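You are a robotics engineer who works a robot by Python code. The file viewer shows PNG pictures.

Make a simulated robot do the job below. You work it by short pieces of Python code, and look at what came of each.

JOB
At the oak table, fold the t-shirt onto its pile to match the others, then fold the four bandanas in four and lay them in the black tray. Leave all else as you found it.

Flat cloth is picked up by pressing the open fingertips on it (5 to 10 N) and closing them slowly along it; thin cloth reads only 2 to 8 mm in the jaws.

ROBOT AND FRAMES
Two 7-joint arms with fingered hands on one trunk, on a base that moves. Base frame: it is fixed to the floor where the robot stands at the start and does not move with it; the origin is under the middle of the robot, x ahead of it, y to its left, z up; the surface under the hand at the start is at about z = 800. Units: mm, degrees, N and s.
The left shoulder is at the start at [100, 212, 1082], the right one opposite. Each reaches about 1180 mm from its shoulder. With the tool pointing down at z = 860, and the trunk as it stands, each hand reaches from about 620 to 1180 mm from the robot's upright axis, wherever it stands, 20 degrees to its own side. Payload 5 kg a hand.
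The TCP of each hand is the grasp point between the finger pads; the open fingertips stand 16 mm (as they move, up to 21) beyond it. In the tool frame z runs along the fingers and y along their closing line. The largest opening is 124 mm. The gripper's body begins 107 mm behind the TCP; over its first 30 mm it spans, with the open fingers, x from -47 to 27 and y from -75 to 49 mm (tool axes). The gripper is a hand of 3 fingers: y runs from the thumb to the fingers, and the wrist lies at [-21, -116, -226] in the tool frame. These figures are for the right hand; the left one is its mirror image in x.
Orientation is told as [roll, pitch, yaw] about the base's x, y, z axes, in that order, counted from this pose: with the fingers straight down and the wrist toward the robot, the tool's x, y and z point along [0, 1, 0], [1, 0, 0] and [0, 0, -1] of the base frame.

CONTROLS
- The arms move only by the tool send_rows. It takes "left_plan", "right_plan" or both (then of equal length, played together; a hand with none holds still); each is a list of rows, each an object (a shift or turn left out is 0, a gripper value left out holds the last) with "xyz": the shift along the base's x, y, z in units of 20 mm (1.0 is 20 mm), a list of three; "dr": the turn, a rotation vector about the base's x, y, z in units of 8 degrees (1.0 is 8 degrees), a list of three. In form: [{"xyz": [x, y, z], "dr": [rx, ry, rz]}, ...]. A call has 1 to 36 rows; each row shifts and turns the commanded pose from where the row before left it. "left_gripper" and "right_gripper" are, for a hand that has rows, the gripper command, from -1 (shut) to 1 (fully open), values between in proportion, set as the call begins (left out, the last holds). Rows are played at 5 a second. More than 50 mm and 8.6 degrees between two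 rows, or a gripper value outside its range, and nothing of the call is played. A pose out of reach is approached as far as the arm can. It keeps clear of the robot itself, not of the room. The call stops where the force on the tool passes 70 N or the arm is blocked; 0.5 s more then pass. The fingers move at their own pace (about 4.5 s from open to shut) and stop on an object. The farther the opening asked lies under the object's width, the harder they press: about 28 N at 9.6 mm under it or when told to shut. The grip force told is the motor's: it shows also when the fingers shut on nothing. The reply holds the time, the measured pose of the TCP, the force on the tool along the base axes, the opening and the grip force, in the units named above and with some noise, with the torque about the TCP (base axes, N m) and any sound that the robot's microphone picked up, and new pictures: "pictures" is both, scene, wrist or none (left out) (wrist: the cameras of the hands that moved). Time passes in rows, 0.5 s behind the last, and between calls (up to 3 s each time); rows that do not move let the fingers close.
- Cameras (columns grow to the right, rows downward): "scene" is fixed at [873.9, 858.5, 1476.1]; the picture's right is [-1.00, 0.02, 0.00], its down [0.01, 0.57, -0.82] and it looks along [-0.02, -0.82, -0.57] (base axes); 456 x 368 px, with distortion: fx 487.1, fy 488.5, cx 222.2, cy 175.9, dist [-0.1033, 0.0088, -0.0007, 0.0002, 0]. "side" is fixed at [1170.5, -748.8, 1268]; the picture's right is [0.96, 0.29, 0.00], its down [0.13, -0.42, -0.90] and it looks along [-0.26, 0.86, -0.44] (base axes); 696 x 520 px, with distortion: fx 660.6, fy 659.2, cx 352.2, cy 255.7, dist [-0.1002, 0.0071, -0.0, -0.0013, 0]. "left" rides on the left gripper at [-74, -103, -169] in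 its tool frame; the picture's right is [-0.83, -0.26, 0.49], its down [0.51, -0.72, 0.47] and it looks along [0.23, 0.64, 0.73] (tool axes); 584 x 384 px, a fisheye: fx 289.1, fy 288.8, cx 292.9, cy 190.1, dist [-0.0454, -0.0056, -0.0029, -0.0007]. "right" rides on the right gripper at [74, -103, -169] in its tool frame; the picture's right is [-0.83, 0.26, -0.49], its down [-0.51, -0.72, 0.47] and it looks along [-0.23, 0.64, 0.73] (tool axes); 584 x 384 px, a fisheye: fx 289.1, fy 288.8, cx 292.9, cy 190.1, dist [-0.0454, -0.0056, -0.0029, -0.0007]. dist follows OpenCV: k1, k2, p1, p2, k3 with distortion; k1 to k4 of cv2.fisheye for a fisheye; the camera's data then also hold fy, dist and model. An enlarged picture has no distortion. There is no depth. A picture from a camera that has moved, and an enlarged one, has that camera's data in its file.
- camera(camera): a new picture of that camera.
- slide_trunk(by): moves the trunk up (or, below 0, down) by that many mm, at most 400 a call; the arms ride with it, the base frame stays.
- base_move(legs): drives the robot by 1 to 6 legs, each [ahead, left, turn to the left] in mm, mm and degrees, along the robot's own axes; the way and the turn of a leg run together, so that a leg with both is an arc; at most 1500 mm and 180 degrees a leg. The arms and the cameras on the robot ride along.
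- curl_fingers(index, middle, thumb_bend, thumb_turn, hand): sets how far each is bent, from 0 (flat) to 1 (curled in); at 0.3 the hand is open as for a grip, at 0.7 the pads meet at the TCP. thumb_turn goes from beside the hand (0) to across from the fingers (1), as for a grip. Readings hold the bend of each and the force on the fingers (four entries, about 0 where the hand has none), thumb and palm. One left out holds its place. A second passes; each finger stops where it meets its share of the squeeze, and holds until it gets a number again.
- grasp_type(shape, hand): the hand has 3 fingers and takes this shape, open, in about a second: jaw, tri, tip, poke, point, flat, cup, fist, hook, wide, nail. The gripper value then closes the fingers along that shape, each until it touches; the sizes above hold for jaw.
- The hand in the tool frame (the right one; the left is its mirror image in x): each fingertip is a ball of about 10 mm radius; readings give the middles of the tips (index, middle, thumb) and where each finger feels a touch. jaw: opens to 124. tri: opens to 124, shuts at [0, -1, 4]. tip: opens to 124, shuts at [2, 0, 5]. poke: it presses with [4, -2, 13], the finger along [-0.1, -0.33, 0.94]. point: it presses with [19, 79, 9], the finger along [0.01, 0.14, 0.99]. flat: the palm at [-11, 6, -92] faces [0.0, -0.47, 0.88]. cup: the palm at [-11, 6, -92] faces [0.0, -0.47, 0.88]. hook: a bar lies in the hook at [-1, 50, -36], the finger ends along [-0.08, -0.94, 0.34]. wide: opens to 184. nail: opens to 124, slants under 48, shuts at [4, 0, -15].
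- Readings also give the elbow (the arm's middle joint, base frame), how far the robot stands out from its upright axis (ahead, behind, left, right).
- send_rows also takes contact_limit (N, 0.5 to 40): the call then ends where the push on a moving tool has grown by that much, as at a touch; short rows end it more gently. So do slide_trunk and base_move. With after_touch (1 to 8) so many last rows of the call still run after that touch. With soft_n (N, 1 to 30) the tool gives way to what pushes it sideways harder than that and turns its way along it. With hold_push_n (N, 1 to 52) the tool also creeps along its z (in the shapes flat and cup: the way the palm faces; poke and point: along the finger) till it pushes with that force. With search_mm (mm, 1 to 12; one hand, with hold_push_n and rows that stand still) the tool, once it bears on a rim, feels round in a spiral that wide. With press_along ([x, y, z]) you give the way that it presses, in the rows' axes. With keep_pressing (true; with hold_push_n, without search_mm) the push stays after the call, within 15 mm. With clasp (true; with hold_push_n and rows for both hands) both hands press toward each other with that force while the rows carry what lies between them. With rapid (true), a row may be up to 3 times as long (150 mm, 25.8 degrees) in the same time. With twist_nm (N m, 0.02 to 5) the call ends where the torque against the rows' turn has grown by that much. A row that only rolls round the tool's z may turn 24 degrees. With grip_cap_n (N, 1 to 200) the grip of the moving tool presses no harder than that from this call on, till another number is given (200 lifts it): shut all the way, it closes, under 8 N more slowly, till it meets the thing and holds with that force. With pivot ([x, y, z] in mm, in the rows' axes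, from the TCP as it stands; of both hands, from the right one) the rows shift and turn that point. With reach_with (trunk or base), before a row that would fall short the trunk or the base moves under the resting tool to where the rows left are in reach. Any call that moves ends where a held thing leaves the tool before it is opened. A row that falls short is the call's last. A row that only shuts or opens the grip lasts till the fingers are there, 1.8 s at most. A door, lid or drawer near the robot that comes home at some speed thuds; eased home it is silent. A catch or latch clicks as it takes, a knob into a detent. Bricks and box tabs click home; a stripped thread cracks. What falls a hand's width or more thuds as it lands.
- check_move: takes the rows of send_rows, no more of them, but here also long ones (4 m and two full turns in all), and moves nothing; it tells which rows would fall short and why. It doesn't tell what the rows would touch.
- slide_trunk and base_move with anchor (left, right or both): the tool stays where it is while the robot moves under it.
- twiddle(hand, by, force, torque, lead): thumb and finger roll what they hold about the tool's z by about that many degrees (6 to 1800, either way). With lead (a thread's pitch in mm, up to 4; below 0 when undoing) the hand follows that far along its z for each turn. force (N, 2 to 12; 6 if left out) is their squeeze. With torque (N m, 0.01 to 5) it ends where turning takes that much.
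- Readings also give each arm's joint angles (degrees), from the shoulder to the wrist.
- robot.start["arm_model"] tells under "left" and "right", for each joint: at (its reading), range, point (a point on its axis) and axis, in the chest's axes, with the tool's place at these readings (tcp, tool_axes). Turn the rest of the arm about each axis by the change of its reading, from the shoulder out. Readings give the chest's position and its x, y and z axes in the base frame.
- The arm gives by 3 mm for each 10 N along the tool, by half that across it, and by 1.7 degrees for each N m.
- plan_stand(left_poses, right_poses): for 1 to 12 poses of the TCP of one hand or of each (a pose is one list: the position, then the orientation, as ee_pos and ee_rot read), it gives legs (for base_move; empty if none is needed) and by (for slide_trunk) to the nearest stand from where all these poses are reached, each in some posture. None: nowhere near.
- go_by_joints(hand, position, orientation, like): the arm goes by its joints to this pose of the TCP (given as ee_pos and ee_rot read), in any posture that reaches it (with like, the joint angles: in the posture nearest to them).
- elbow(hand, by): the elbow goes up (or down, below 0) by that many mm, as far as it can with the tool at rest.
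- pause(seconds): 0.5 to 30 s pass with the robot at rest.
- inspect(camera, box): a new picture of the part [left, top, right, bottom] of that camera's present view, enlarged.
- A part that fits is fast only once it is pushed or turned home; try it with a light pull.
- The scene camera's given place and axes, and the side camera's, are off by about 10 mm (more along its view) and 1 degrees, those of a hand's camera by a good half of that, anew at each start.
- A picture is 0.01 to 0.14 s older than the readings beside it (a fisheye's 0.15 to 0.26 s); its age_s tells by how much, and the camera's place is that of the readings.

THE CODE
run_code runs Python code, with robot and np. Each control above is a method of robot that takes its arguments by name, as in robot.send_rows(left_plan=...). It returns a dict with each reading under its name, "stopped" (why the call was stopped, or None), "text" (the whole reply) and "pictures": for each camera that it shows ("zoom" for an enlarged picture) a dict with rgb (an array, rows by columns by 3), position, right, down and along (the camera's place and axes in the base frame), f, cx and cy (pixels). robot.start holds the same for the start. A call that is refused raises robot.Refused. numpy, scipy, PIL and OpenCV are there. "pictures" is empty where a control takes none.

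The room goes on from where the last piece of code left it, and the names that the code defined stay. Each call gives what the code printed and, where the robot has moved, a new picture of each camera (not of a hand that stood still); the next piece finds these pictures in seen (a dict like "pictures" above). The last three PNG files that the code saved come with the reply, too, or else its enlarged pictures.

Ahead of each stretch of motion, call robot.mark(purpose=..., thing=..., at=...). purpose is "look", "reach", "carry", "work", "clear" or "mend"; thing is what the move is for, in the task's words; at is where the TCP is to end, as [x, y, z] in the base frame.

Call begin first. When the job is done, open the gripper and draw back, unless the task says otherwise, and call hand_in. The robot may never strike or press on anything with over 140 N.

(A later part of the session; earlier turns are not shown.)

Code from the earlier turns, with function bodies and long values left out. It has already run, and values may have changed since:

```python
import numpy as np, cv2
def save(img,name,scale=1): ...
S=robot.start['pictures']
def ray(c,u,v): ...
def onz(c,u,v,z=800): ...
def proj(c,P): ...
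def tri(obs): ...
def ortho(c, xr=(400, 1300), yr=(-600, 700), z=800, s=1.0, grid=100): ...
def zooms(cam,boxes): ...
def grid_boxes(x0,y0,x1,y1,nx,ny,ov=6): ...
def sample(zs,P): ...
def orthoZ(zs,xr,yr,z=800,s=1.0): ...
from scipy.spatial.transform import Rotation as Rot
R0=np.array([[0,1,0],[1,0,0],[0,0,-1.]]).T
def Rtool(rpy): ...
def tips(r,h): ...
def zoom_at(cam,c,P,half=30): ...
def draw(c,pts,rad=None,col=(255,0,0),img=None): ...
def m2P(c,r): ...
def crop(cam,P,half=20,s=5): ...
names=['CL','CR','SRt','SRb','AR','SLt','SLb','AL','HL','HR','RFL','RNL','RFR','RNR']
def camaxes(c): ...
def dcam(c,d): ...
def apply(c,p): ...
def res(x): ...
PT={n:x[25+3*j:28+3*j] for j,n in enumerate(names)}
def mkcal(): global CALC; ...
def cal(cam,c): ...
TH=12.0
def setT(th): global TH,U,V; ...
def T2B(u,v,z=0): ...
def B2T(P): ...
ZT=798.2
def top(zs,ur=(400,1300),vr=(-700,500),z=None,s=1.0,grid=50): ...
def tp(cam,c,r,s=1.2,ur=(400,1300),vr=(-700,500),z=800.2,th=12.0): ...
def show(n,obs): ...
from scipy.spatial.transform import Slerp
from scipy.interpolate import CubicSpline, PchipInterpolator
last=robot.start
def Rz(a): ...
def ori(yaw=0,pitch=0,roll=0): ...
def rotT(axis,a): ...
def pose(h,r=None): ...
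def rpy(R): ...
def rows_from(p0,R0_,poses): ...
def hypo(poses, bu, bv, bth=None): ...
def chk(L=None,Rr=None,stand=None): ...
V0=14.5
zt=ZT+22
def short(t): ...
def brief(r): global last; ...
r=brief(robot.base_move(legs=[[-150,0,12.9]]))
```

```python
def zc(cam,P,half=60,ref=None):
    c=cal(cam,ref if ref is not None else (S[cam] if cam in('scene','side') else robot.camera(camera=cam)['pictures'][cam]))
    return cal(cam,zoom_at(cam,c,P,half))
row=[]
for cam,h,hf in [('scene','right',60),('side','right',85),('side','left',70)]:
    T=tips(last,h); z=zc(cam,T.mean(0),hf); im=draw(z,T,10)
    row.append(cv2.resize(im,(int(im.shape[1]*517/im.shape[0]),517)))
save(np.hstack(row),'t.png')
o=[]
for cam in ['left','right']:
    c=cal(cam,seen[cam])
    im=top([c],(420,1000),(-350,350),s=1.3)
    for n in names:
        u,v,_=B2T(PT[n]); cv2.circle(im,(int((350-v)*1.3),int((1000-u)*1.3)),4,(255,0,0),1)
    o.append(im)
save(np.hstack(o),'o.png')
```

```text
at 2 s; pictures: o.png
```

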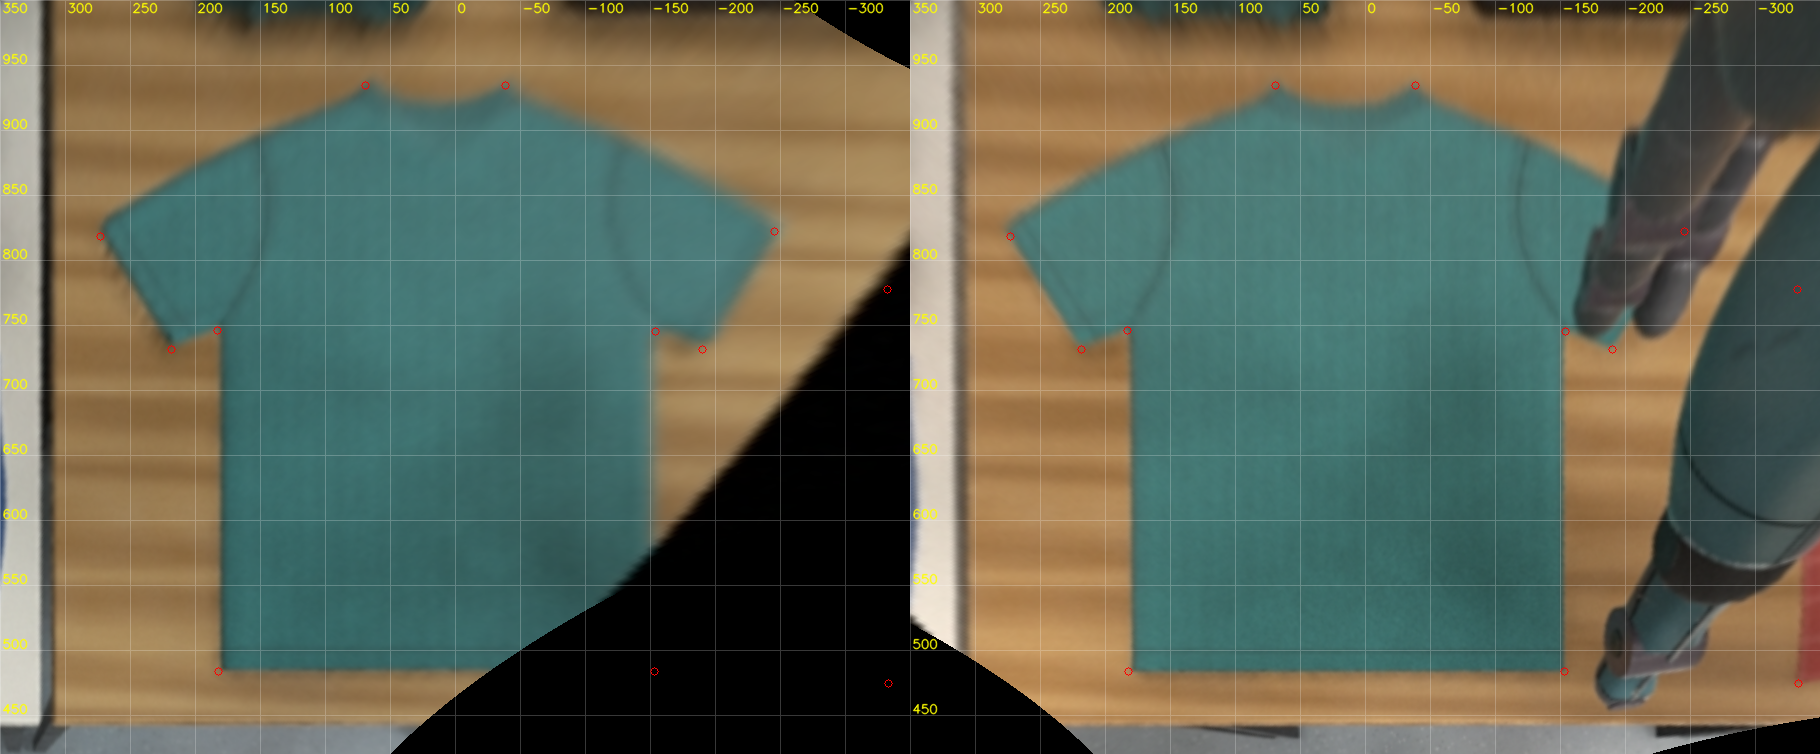

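View /workdir/runs/start0/t.png

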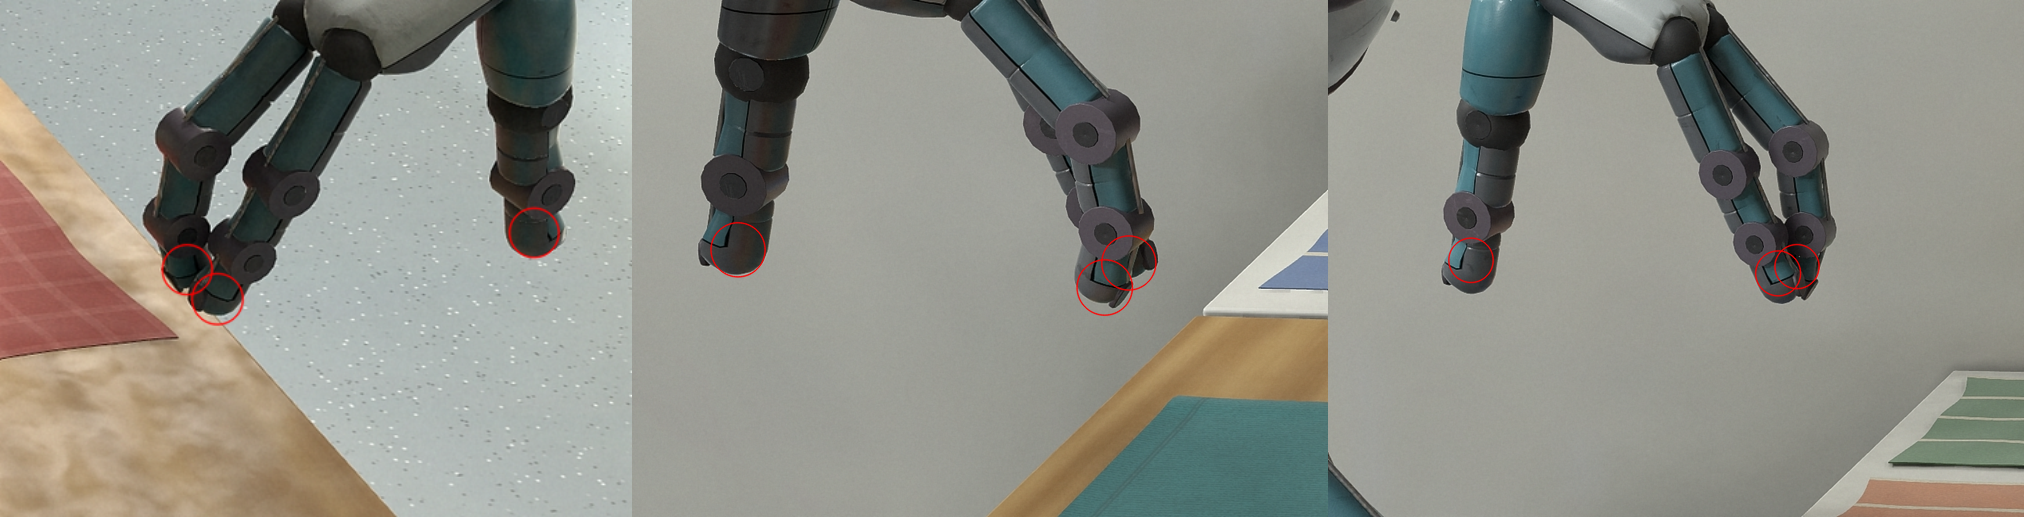

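```python
def G(w): return float(np.clip(2*w/124-1,-1,1))
def interp(start,wps,n,ease=(1,1),ts=None):
    P=np.array([start[0]]+[w[0] for w in wps]); Rs=Rot.from_matrix(np.array([start[1]]+[w[1] for w in wps]))
    if ts is None:
        d=np.linalg.norm(np.diff(P,axis=0),axis=1)+np.array([np.degrees((Rs[i+1]*Rs[i].inv()).magnitude())*2 for i in range(len(wps))])+1e-6
        t=np.concatenate([[0],np.cumsum(d)]); t/=t[-1]
    else: t=np.array([0]+list(ts),float)
    s=np.arange(1,n+1)/n
    m0=0.3 if ease[0] else 1.0; m1=0.2 if ease[1] else 1.0
    e=(s**3-2*s**2+s)*m0+(-2*s**3+3*s**2)+(s**3-s**2)*m1
    e=np.clip(e,0,1)
    PT_=np.array([B2T(p) for p in P])
    f=PchipInterpolator(t,PT_) if len(wps)>1 else (lambda x: PT_[0]+np.outer(x,PT_[1]-PT_[0]))
    Q=f(e); RR=Slerp(t,Rs)(e).as_matrix()
    return [(T2B(*q),R) for q,R in zip(Q,RR)]
def plans(L=None,R=None,n=15,ease=(1,1),ts=None,hold=0,start=None):
    kw={}
    for h,w in (('left',L),('right',R)):
        if w is None: continue
        s0=(start or {}).get(h) or pose(h)
        ps=interp(s0,w,n,ease,ts); ps+= [ps[-1]]*hold
        rows=rows_from(*s0,ps)
        mx=max(np.linalg.norm(r['xyz'])*20 for r in rows); mr=max(np.linalg.norm(r['dr'])*8 for r in rows)
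        assert mx<=50 and mr<=8.6,(h,mx,mr)
        kw[h+'_plan']=rows
    return kw
def move(L=None,R=None,n=15,gl=None,gr=None,ease=(1,1),ts=None,hold=0,check=True,start=None,**opt):
    kw=plans(L,R,n,ease,ts,hold,start)
    if check:
        t=robot.check_move(**kw)['text']
        if 'every row is in reach' not in t: print('NOT RUN:',short(t)); return None
    if gl is not None: kw['left_gripper']=G(gl)
    if gr is not None: kw['right_gripper']=G(gr)
    r=robot.send_rows(**kw,**opt)
    extra=[l for l in r['text'].split('\n') if not (l.startswith(('left_','right_','time_s','trunk travel','robot x','stands out','chest ')))]
    if extra: print('>>',extra)
    return brief(r)
def W(u,v,z,yaw=0,pitch=0,roll=0): return (T2B(u,v,z),ori(yaw,pitch,roll))
robot.mark(purpose='reach',thing='t-shirt',at=[float(a) for a in T2B(794,230,824)])
r=move(L=[W(740,270,920,25),W(794,230,845,32)],R=[W(522,120,900),W(523,166,842)],n=17,gl=40,gr=40)
```

```text
>> ["left joints allow a turn about the tool's z of: [140.0, -20.0]", "right joints allow a turn about the tool's z of: [30.0, -140.0]"]
t=5.9 stopped=None base=[-145.6, -19.8, 13.0] chest=[-66.1, 1.3, 1093.8]
 left: T=[793.5, 229.2, 845.2] rpyT=[0.2, -0.2, 32.0] F=[-0.2, 0.0, 0.0] w=40.0 grip=0.0 ff=[0.0, 0.0, 0.0, 0.0, 0.0, 0.0] elbowT=[351.0, 432.0, 911.0] q=[100.1, 28.4, -48.2, 83.9, 25.9, -98.9, 62.6]
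    tips=[[-8.2, 29.6, 4.0], [15.3, 28.9, 4.7], [-0.6, -31.3, 3.4]] tipsT=[[823.0, 238.0, 841.3], [809.9, 257.5, 840.7], [767.3, 212.2, 841.7]]
 right: T=[522.6, 166.0, 842.4] rpyT=[-0.0, -0.1, -0.1] F=[0.1, -0.1, 0.1] w=40.0 grip=0.0 ff=[0.1, 0.0, 0.1, 0.0, 0.1, 0.1] elbowT=[415.0, -294.0, 1006.0] q=[116.4, 16.0, -81.9, 113.1, 45.6, -100.4, 89.5]
    tips=[[8.3, 29.9, 5.2], [-14.7, 30.8, 5.2], [-0.7, -30.9, 3.7]] tipsT=[[552.5, 174.3, 837.3], [553.3, 151.3, 837.3], [491.7, 165.4, 838.6]]
at 6 s; pictures: scene, right, left, side
```

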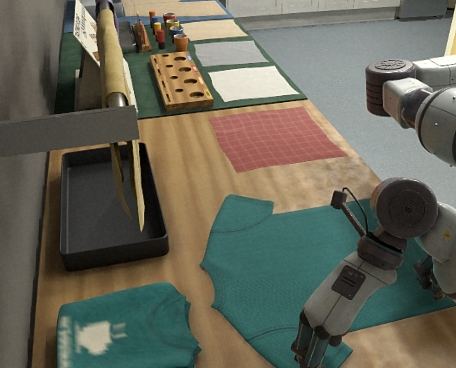

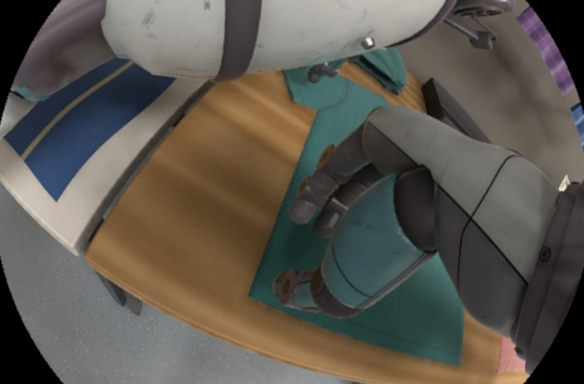

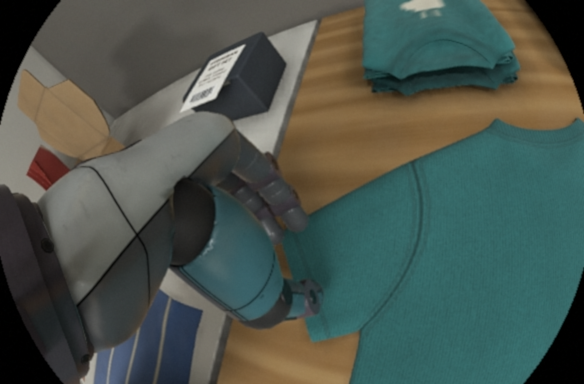

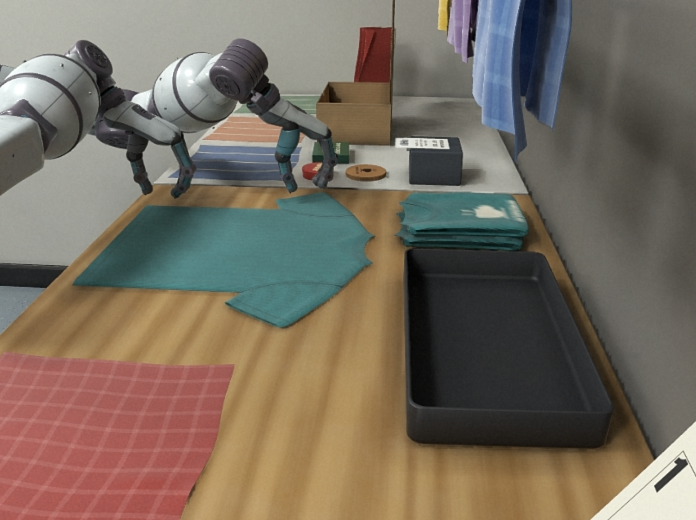

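```python
def tipmap(h,half=90,s=4,z=None,zs=None,center=None):
    p=B2T(pose(h)[0]) if center is None else center
    z=z or ZT+4
    if zs is None:
        c=robot.camera(camera=h)['pictures'][h]
        zs=[cal(h,c),zc(h,T2B(p[0],p[1],z),110,ref=c)]
    ur=(int(p[0]-half),int(p[0]-half)+2*half); vr=(int(p[1]-half),int(p[1]-half)+2*half)
    im=top(zs,ur,vr,z=z,s=s,grid=20)
    for t in tips(last,h):
        u,v,_=B2T(t); cv2.circle(im,(int((vr[1]-v)*s),int((ur[1]-u)*s)),int(10*s),(255,0,0),1,cv2.LINE_AA); cv2.circle(im,(int((vr[1]-v)*s),int((ur[1]-u)*s)),2,(255,0,0),-1)
    return im
save(np.hstack([tipmap('left'),tipmap('right')]),'tm.png')
```

```text
at 6 s; pictures: tm.png
```

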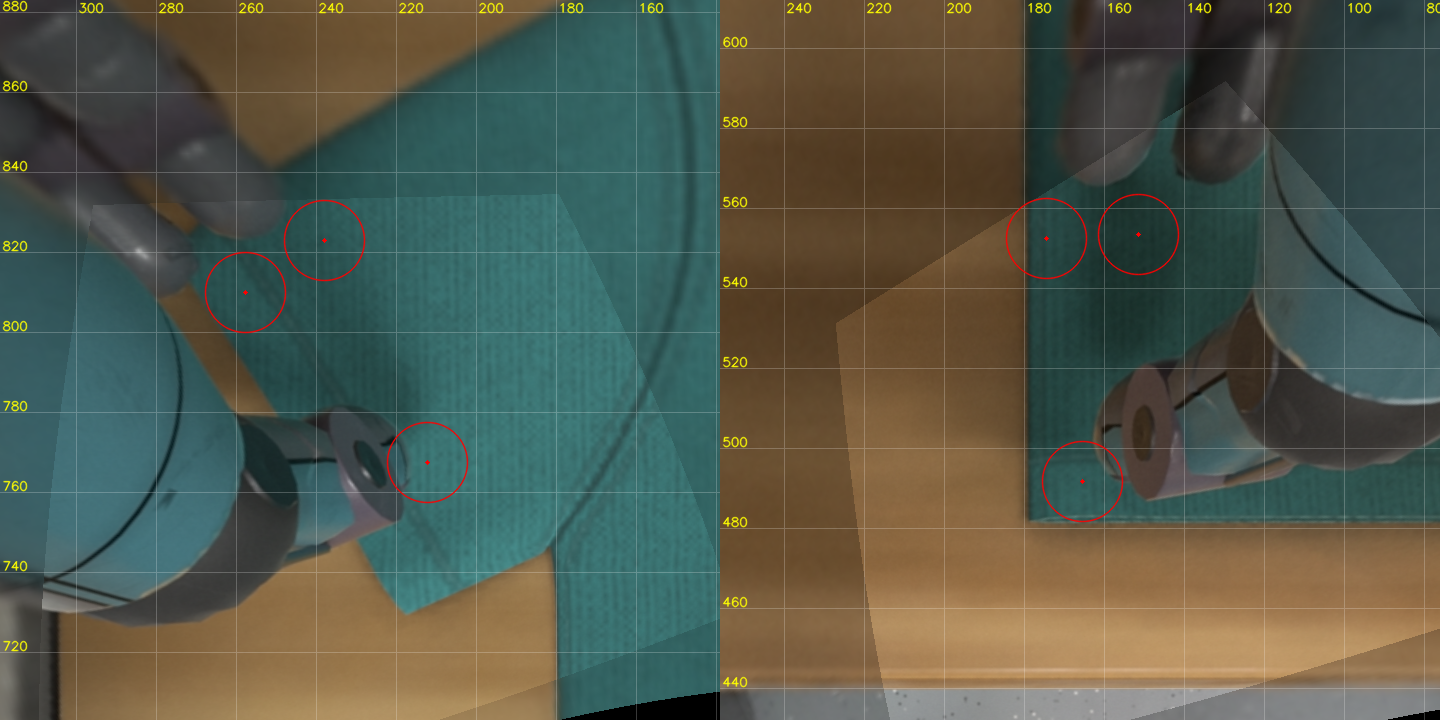

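```python
r=move(L=[W(793.5,230,818,32)],R=[W(523,165,816)],n=7,contact_limit=4)
still=lambda n:[{'xyz':[0,0,0],'dr':[0,0,0]} for _ in range(n)]
def send(**kw):
    r=robot.send_rows(**kw)
    extra=[l for l in r['text'].split('\n') if not (l.startswith(('left_','right_','time_s','trunk travel','robot x','stands out','chest ','left joints allow','right joints allow')))]
    if extra: print('>>',extra)
    return brief(r)
r=send(left_plan=still(5),right_plan=still(5),hold_push_n=7)
print(r['text'])
```

```text
>> ["left joints allow a turn about the tool's z of: [140.0, -20.0]", "right joints allow a turn about the tool's z of: [30.0, -140.0]", "stopped in row 7 (left hand): the force on the tool changed by as much as was asked; the commanded pose now lies on the row's line, as far along as the tool got"]
t=8.1 stopped=stopped in row 7 (left hand): the force on the tool changed by as much as was asked; the commanded pose now lies on the row's line, as far along as the tool got base=[-145.6, -19.8, 13.0] chest=[-66.6, 1.4, 1094.2]
 left: T=[793.4, 230.8, 821.9] rpyT=[-0.2, 0.2, 32.0] F=[-0.2, -0.1, 0.8] w=40.3 grip=0.1 ff=[0.0, 0.1, 0.1, 0.1, 0.1, 0.0] elbowT=[345.0, 433.0, 899.0] q=[98.2, 28.5, -48.1, 83.6, 25.3, -97.2, 63.0]
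    tips=[[-8.2, 29.6, 4.0], [15.1, 30.1, 4.2], [-0.6, -31.3, 3.4]] tipsT=[[822.8, 239.5, 817.8], [810.9, 259.5, 817.5], [767.1, 213.7, 818.6]]
 right: T=[522.4, 165.3, 817.1] rpyT=[0.1, -0.1, -0.1] F=[-0.1, -0.1, 0.1] w=40.0 grip=0.0 ff=[0.1, 0.0, 0.0, 0.0, 0.0, 0.0] elbowT=[412.0, -296.0, 994.0] q=[115.1, 16.4, -83.8, 113.0, 43.7, -98.8, 90.2]
    tips=[[8.3, 29.9, 5.2], [-14.7, 30.8, 5.2], [-0.7, -30.9, 3.7]] tipsT=[[552.3, 173.6, 812.0], [553.2, 150.6, 811.9], [491.5, 164.7, 813.3]]
t=9.3 stopped=None base=[-145.6, -19.7, 13.0] chest=[-67.3, 1.3, 1094.5]
 left: T=[793.1, 230.6, 821.5] rpyT=[-0.2, -0.1, 32.0] F=[-0.1, 1.2, 8.1] w=39.7 grip=0.0 ff=[0.0, 0.0, 0.1, 0.0, 0.0, 0.0] elbowT=[345.0, 432.0, 898.0] q=[98.1, 28.5, -48.1, 83.6, 25.0, -97.0, 63.0]
    tips=[[-8.2, 29.6, 4.0], [14.5, 29.7, 4.9], [-0.6, -31.3, 3.4]] tipsT=[[822.6, 239.3, 817.6], [810.6, 258.6, 816.6], [766.9, 213.5, 818.0]]
 right: T=[522.1, 165.5, 813.7] rpyT=[0.1, 0.0, -0.1] F=[0.1, 0.1, 5.0] w=40.0 grip=0.0 ff=[0.0, 0.1, 0.1, 0.0, 0.1, 0.0] elbowT=[412.0, -297.0, 991.0] q=[114.7, 16.4, -83.8, 112.8, 43.5, -98.6, 90.1]
    tips=[[8.3, 29.9, 5.2], [-14.7, 30.8, 5.2], [0.0, -29.8, 2.9]] tipsT=[[552.0, 173.8, 808.5], [552.9, 150.8, 808.5], [492.3, 165.6, 810.8]]
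time_s: 9.3
left_ee_pos: [721.6, 401.8, 821.5]
left_ee_rot: [-0.2, -0.1, 44.9]
left_wrist_force: [-0.1, 1.2, 8.1]
left_mean force: [-0.14, 0.2, 5.01]
left_torque: [0.14, -0.05, 0.04]
left_gripper_width: 39.7
left_finger_force: 0.0
left_shape: jaw
left_bend: [0.57, 0.57, 0.57, 1.0]
left_finger forces: [0.0, 0.0, 0.1, 0.0, 0.0, 0.0]
left_fingertips: [[-8.2, 29.6, 4.0], [14.5, 29.7, 4.9], [-0.6, -31.3, 3.4]]
left_joint angles: [98.1, 28.5, -48.1, 83.6, 25.0, -97.0, 63.0]
left_elbow: [240.0, 498.1, 898.0]
right_ee_pos: [472.0, 277.9, 813.7]
right_ee_rot: [0.1, 0.0, 12.8]
right_wrist_force: [0.1, 0.1, 5.0]
right_mean force: [0.0, 0.04, 4.3]
right_torque: [-0.05, 0.11, -0.01]
right_gripper_width: 40.0
right_finger_force: 0.0
right_shape: jaw
right_bend: [0.57, 0.57, 0.57, 1.0]
right_finger forces: [0.0, 0.1, 0.1, 0.0, 0.1, 0.0]
right_fingertips: [[8.3, 29.9, 5.2], [-14.7, 30.8, 5.2], [0.0, -29.8, 2.9]]
right_joint angles: [114.7, 16.4, -83.8, 112.8, 43.5, -98.6, 90.1]
right_elbow: [468.1, -197.1, 990.8]
left joints allow a turn about the tool's z of: [140.0, -80.0]
right joints allow a turn about the tool's z of: [30.0, -140.0]
trunk travel left (down, up): [-271.0, 292.0]
robot x, y, heading: [-145.6, -19.7, 13.0]
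stands out: [1000.0, 300.0, 510.0, 380.0]
chest position: [-67.3, 1.3, 1094.5]
chest axes: [[0.7859, 0.1797, -0.5917], [-0.2227, 0.9749, 0.0002], [0.5769, 0.1317, 0.8061]]
at 9 s; pictures: scene, right, left, side
```

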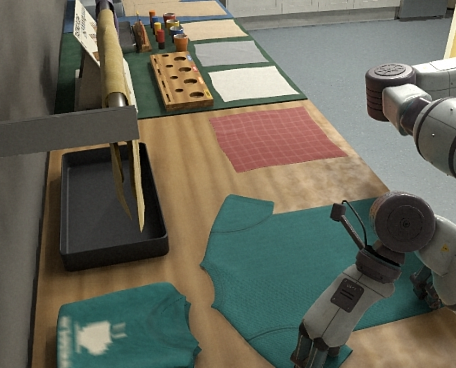

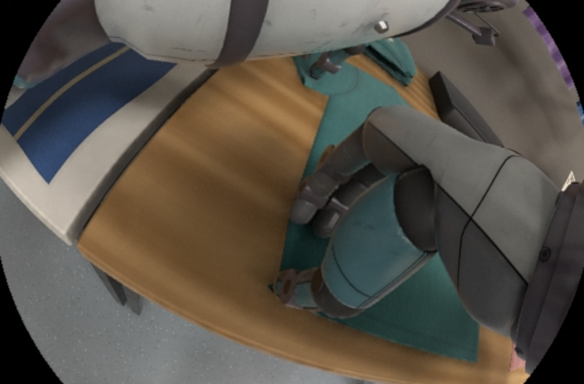

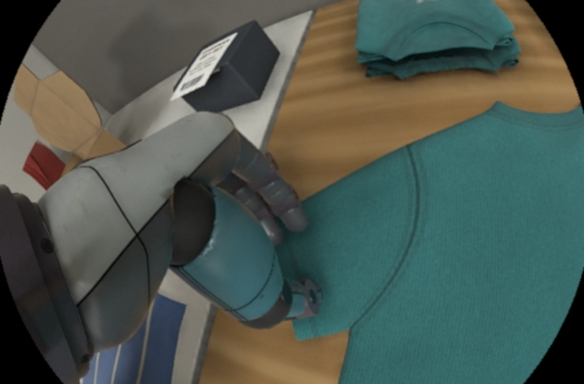

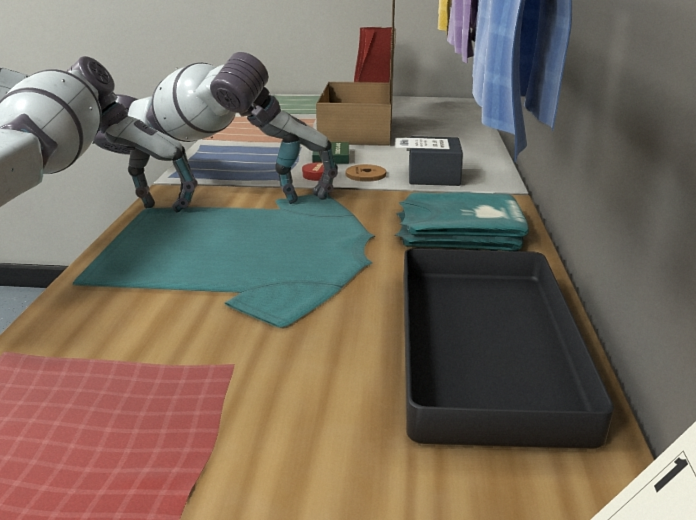

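```python
r=send(left_plan=still(11),right_plan=still(11),left_gripper=-1,right_gripper=-1,hold_push_n=7)
print(r['left_torque'],r['right_torque'])
def look(hs=('left','right'),name='look.png',half=70,fixed=('side',),fh=45):
    rows=[]
    for h in hs:
        p=pose(h)[0]; row=[]
        for cam in (h,)+tuple(fixed):
            z=zc(cam,p,half if cam==h else fh); im=z['rgb']
            row.append(cv2.resize(im,(int(im.shape[1]*500/im.shape[0]),500),interpolation=cv2.INTER_CUBIC))
        rows.append(np.hstack(row))
    w=max(r.shape[1] for r in rows)
    save(np.vstack([np.pad(r,((0,0),(0,w-r.shape[1]),(0,0))) for r in rows]),name)
look()
```

```text
t=13.8 stopped=None base=[-145.6, -19.8, 13.0] chest=[-67.5, 1.0, 1094.5]
 left: T=[792.7, 229.3, 820.8] rpyT=[-0.3, 0.2, 31.9] F=[0.8, -0.9, 7.1] w=0.0 grip=28.1 ff=[0.0, 0.1, 0.1, 0.1, 0.0, 0.1] elbowT=[345.0, 432.0, 897.0] q=[98.0, 28.3, -47.8, 83.5, 25.2, -97.0, 62.9]
    tips=[[-7.9, 1.8, 4.6], [15.2, 0.8, 4.2], [1.9, -16.1, 3.1]] tipsT=[[798.4, 223.5, 816.2], [785.3, 242.6, 816.5], [778.0, 222.4, 817.7]]
 right: T=[521.7, 165.3, 813.0] rpyT=[0.1, -0.2, -0.1] F=[-0.4, 0.5, 7.0] w=0.0 grip=27.8 ff=[0.0, 0.0, 0.0, 0.0, 0.0, 0.0] elbowT=[411.0, -296.0, 990.0] q=[114.5, 16.4, -83.8, 112.9, 43.1, -98.7, 90.1]
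    tips=[[8.4, 1.6, 4.8], [-15.6, 5.9, 4.9], [-2.5, -7.0, 2.6]] tipsT=[[523.3, 173.7, 808.2], [527.6, 149.7, 808.1], [514.7, 162.8, 810.4]]
[-0.09, 0.08, 0.02] [-0.03, 0.03, 0.01]
at 14 s; pictures: scene, right, left, side, look.png
```

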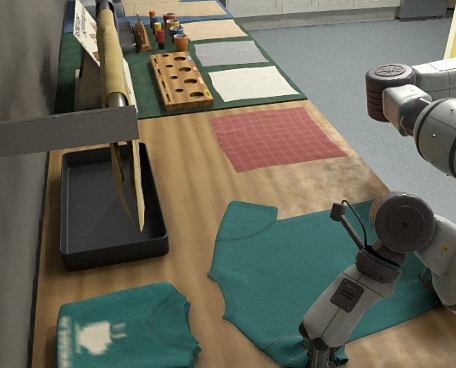

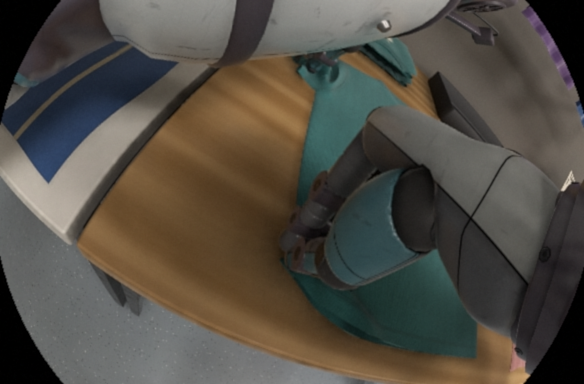

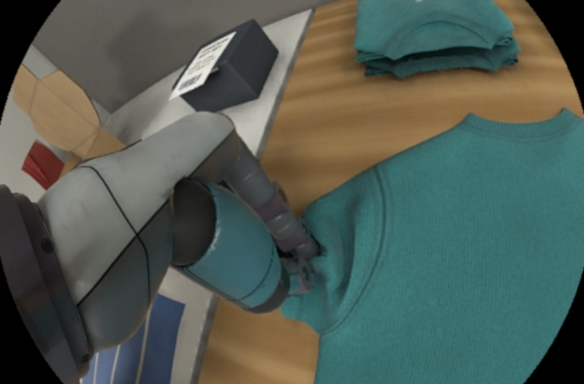

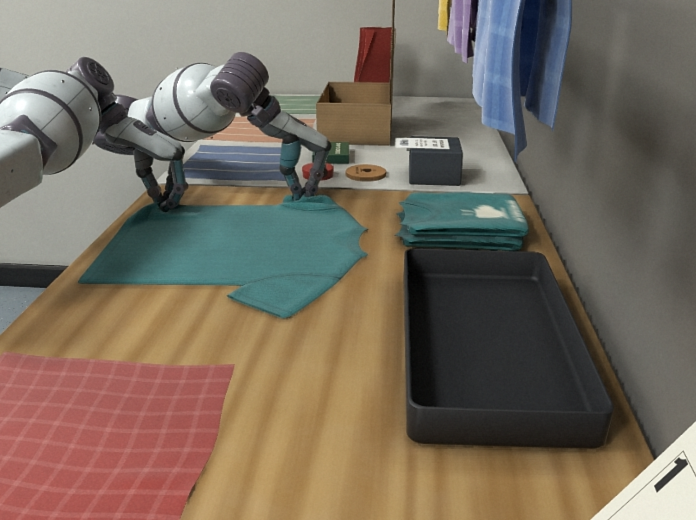

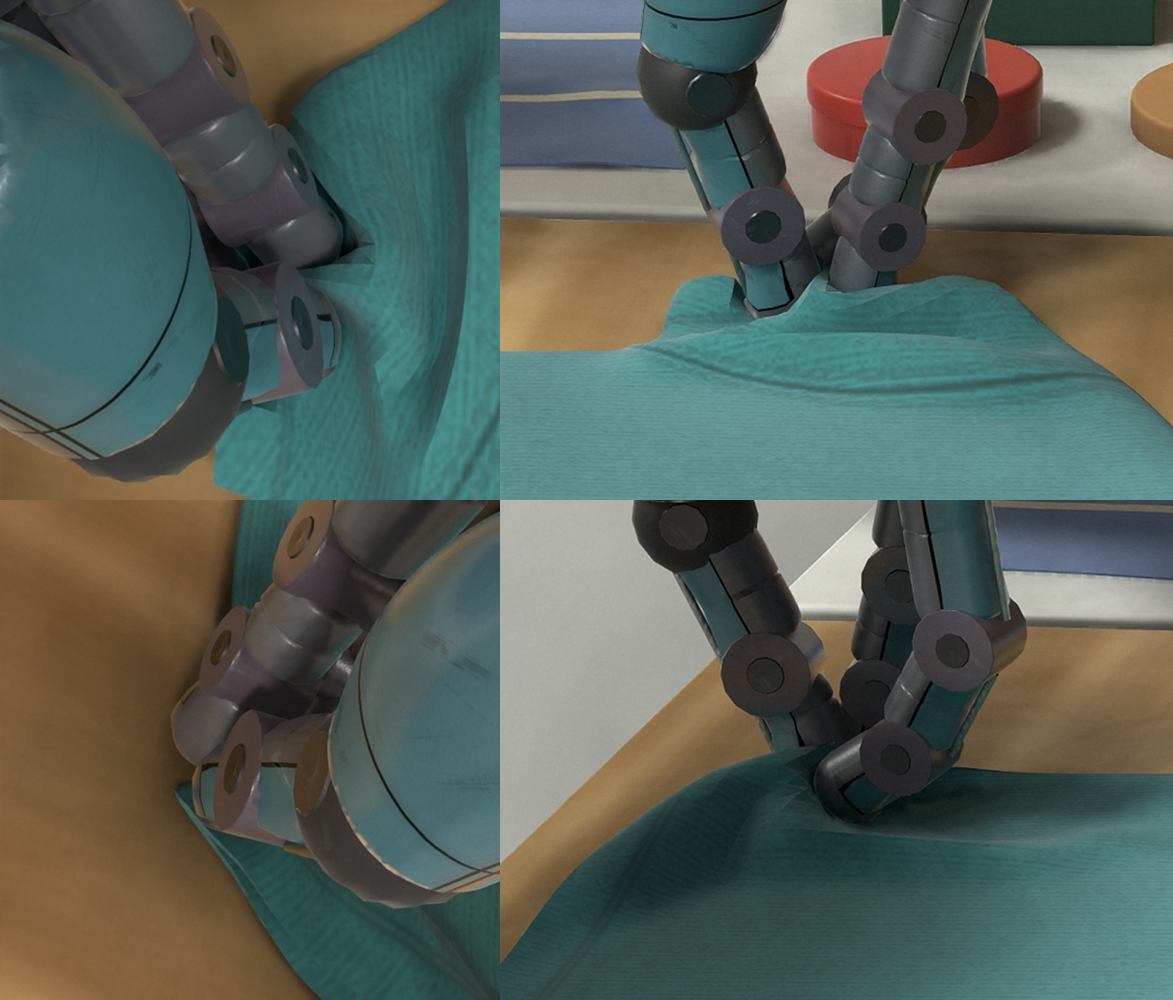

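```python
def zregion(cam,ur,vr,z=None,nx=1,ny=1,zr=0):
    z=z or ZT
    c=cal(cam,S[cam]) if cam in('scene','side') else cal(cam,robot.camera(camera=cam)['pictures'][cam])
    P=[T2B(u,v,zz) for u in np.linspace(*ur,6) for v in np.linspace(*vr,6) for zz in (z,z+zr)]
    uv=proj(c,P); uv=uv[uv[:,0]>-5000]; H,Wd=c['rgb'].shape[:2]
    x0,y0=np.clip(uv.min(0)-3,0,[Wd,H]); x1,y1=np.clip(uv.max(0)+3,0,[Wd,H])
    if x1-x0<12 or y1-y0<12: return [c]
    return [cal(cam,q) for q in zooms(cam,grid_boxes(x0,y0,x1,y1,nx,ny,4))]
def tops(cs=('scene','side'),ur=(430,1000),vr=(-300,330),z=None,s=1.4,name='tops.png',n=2,marks=(),grid=50):
    o=[]
    for cam in cs:
        zs=zregion(cam,ur,vr,z,n,n); im=top(zs,ur,vr,z=z,s=s,grid=grid)
        for m in marks: cv2.circle(im,(int((vr[1]-m[1])*s),int((ur[1]-m[0])*s)),4,(255,0,0),1,cv2.LINE_AA)
        o.append(im)
    if len(o)==4: save(np.vstack([np.hstack(o[:2]),np.hstack(o[2:])]),name)
    else: save(np.hstack(o),name)
    return o
orig=[B2T(PT[n]) for n in names[:10]]
tops(marks=orig)
a=zc('right',pose('right')[0],40)['rgb']; b=zc('scene',pose('right')[0],38)['rgb']; c_=zc('side',pose('right')[0],30)['rgb']
save(np.hstack([cv2.resize(i,(int(i.shape[1]*517/i.shape[0]),517)) for i in (a,b,c_)]),'rp.png')
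```

```text
at 14 s; pictures: tops.png, rp.png
```

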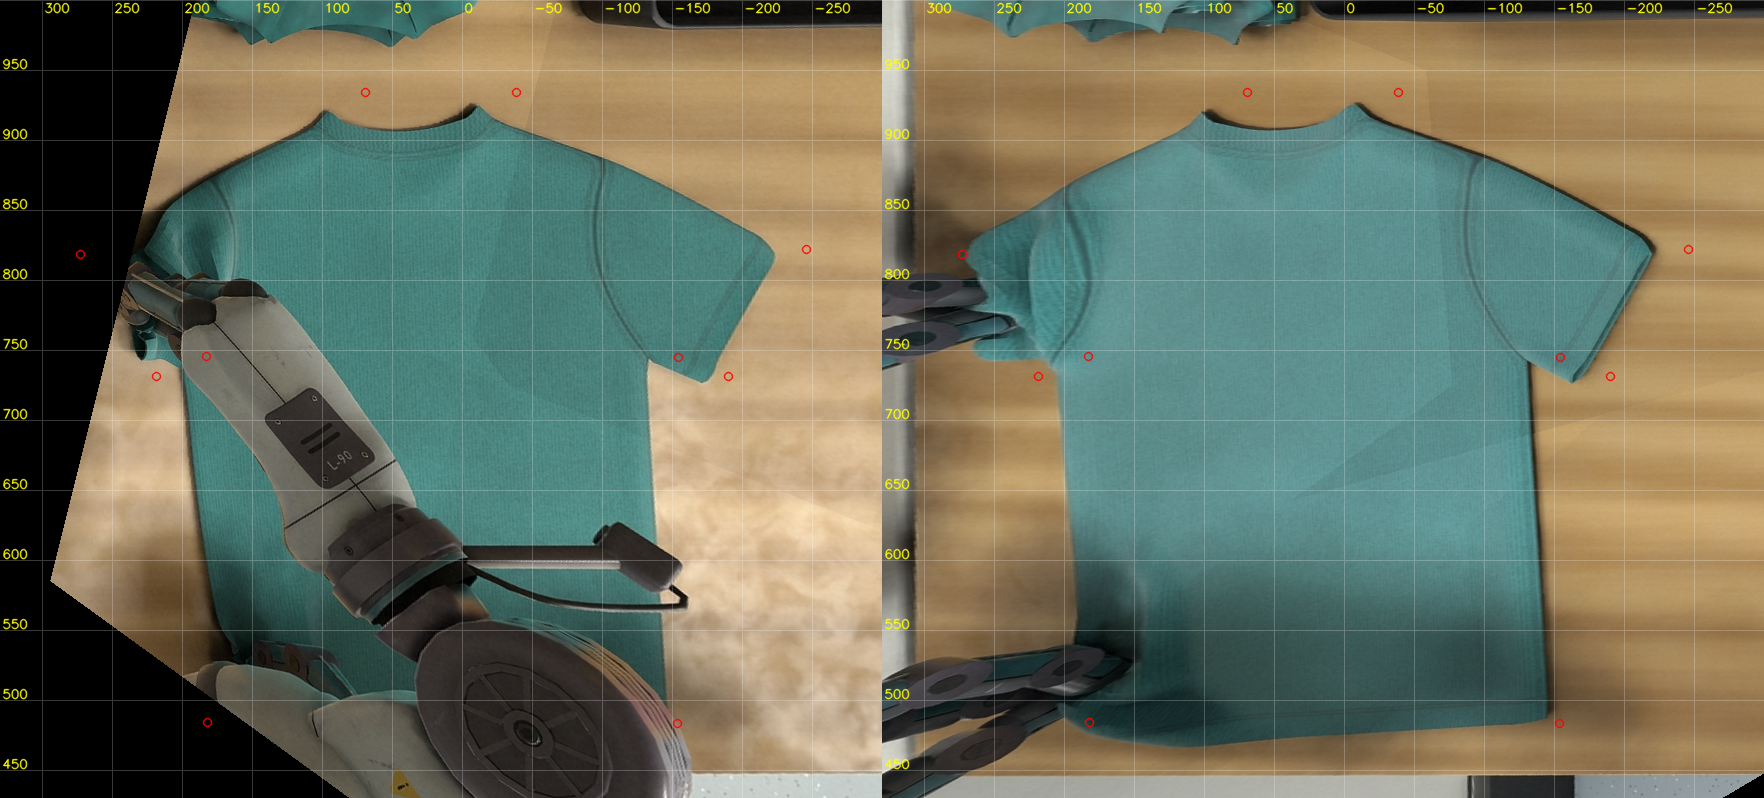

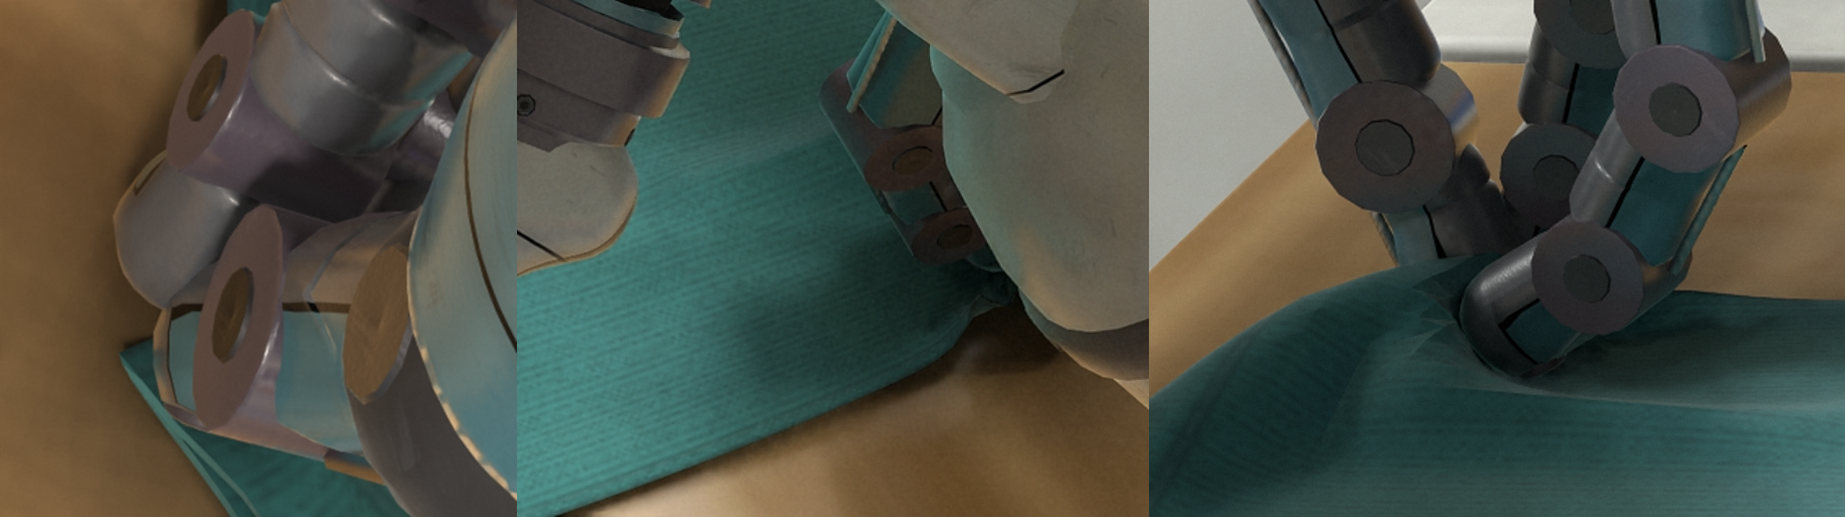

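```python
robot.mark(purpose='work',thing='t-shirt',at=[float(a) for a in T2B(792,-4,850)])
r=move(L=[W(792,218,865,28),W(793,170,912,16,0,-5)],R=[W(521,160,835),W(521,135,858,0,0,-8)],n=9,ts=[0.45,1])
look(half=100,fh=70)
```

```text
>> ["left joints allow a turn about the tool's z of: [130.0, -100.0]", "right joints allow a turn about the tool's z of: [30.0, -150.0]"]
t=16.0 stopped=None base=[-145.6, -19.8, 13.0] chest=[-66.3, 1.5, 1094.4]
 left: T=[794.2, 171.2, 907.1] rpyT=[5.2, 0.1, 16.2] F=[-0.2, 0.1, -0.3] w=0.0 grip=28.2 ff=[0.1, 0.0, 0.1, 0.1, 0.1, 0.0] elbowT=[378.0, 403.0, 949.0] q=[106.0, 24.7, -49.9, 82.8, 30.3, -99.2, 48.8]
    tips=[[-7.9, 1.8, 4.6], [15.2, 0.0, 2.6], [0.9, -15.9, 4.1]] tipsT=[[798.0, 164.6, 901.8], [789.9, 186.0, 905.9], [778.5, 168.0, 903.1]]
 right: T=[522.1, 134.6, 854.3] rpyT=[7.8, 0.3, 0.4] F=[0.4, 0.0, 0.2] w=0.0 grip=27.4 ff=[0.1, 0.1, 0.0, 0.0, 0.0, 0.0] elbowT=[396.0, -353.0, 993.0] q=[114.0, 23.3, -78.2, 118.3, 46.0, -94.5, 90.1]
    tips=[[8.4, 1.6, 4.8], [-15.6, 5.9, 4.9], [-2.5, -7.0, 2.6]] tipsT=[[523.7, 143.6, 850.7], [528.1, 119.9, 847.3], [515.1, 132.5, 851.4]]
at 17 s; pictures: scene, right, left, side, look.png
```

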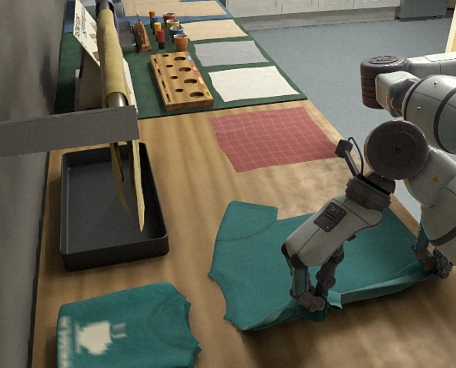

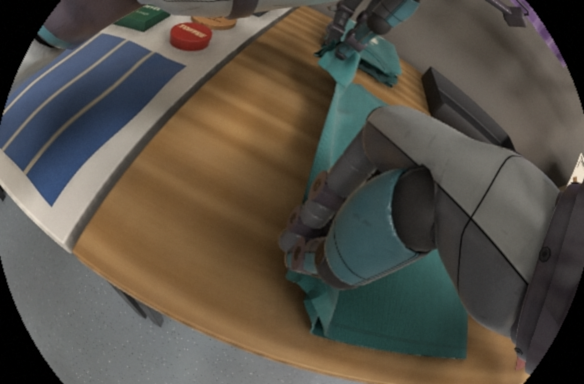

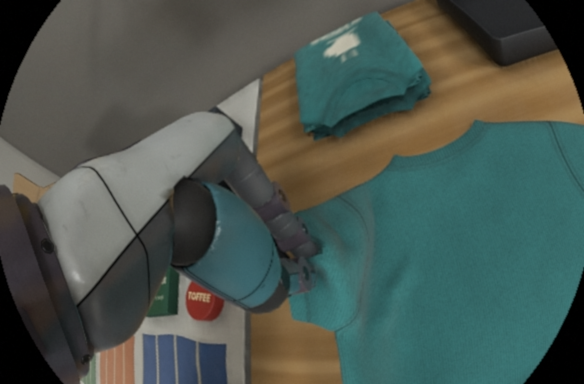

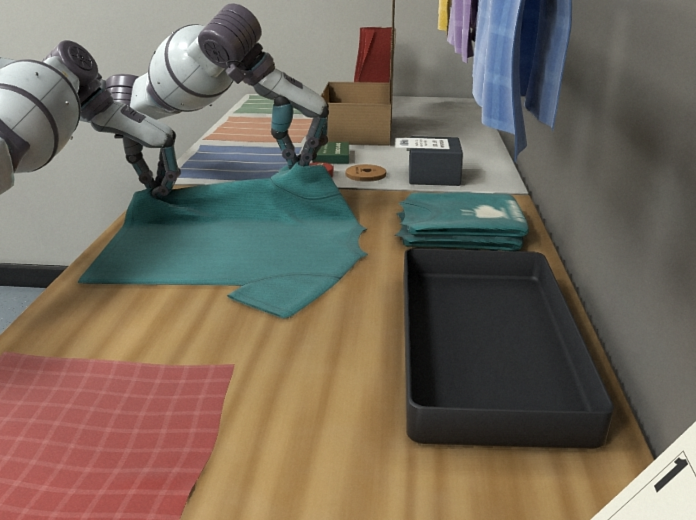

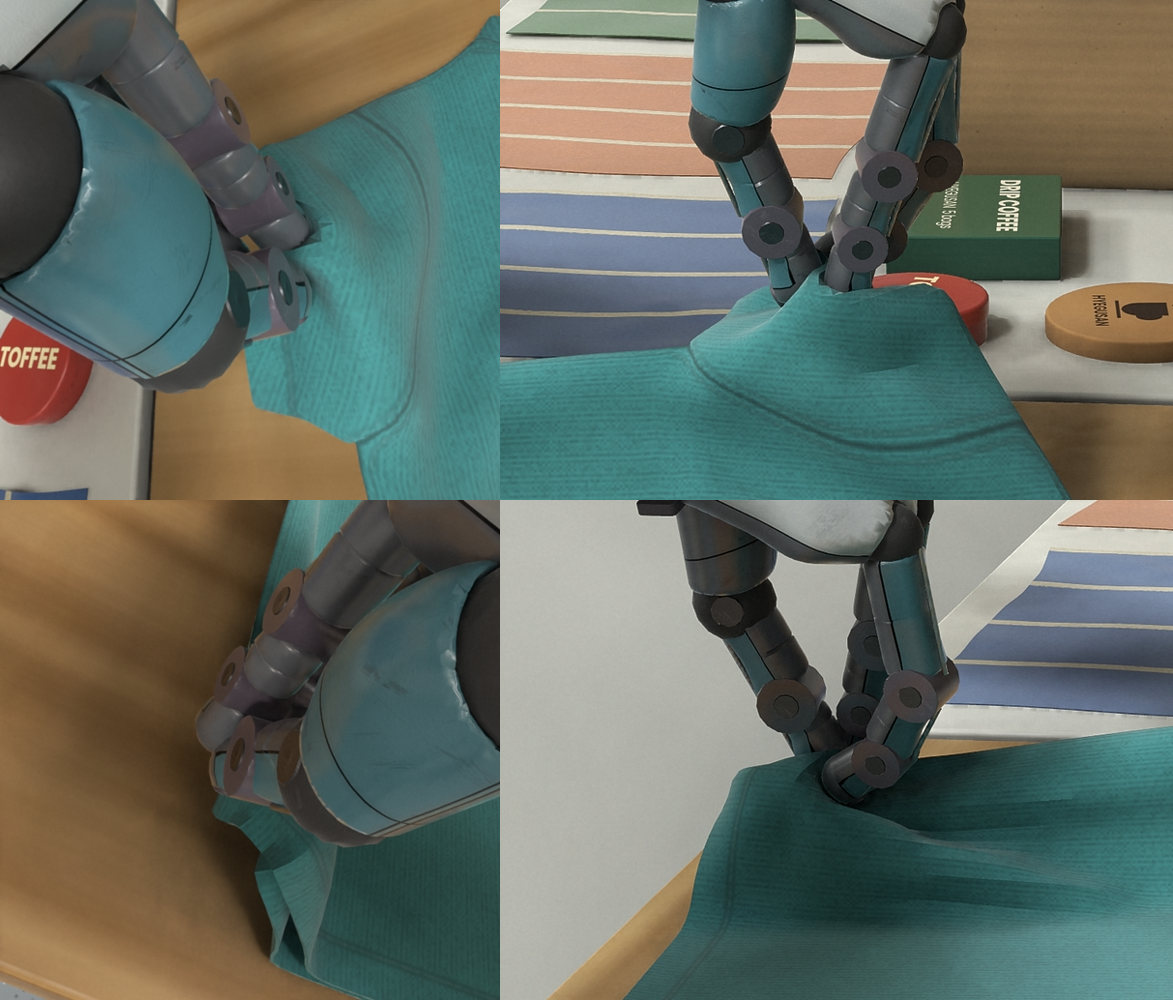

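```python
def WL(u,v,z,yaw,lean,pitch=0): return (T2B(u,v,z),rotT((1,0,0),-lean)@ori(yaw,pitch))  # lean + = body toward +v
r=move(L=[WL(797,100,918,0,-15),WL(799,25,870,-18,-28)],R=[WL(521,100,862,0,-22),WL(519,64,848,0,-38)],n=13,ts=[0.5,1])
tops(cs=('scene','side','left','right'),marks=orig,s=1.2)
look(half=110,fixed=('side','scene'),fh=70)
```

```text
>> ["left joints allow a turn about the tool's z of: [80.0, -30.0]", "right joints allow a turn about the tool's z of: [60.0, -50.0]"]
t=22.8 stopped=None base=[-145.6, -19.8, 13.0] chest=[-66.2, 1.3, 1094.6]
 left: T=[798.7, 24.6, 870.7] rpyT=[26.7, 8.3, -16.1] F=[0.1, 0.1, -1.0] w=0.0 grip=28.2 ff=[0.1, 0.0, 0.0, 0.0, 0.0, 0.0] elbowT=[416.0, 293.0, 979.0] q=[111.7, 11.5, -63.2, 71.9, 32.2, -94.1, 19.9]
    tips=[[-8.1, 2.8, 5.4], [15.2, 0.0, 2.6], [-0.7, -15.8, 3.6]] tipsT=[[798.8, 19.6, 861.9], [803.4, 38.6, 875.2], [783.4, 30.1, 869.5]]
 right: T=[519.6, 63.5, 848.6] rpyT=[38.3, 0.1, -0.1] F=[0.6, 0.0, 0.2] w=0.0 grip=28.3 ff=[0.0, 0.0, 0.0, 0.0, 0.1, 0.0] elbowT=[277.0, -507.0, 917.0] q=[97.2, 44.3, -66.9, 128.0, 42.2, -63.6, 94.9]
    tips=[[8.4, 1.6, 4.8], [-15.5, 5.6, 4.5], [-2.5, -7.0, 2.6]] tipsT=[[521.2, 73.1, 850.0], [525.2, 54.1, 835.5], [512.6, 63.2, 845.0]]
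at 28 s; pictures: scene, right, left, side, tops.png, look.png
```

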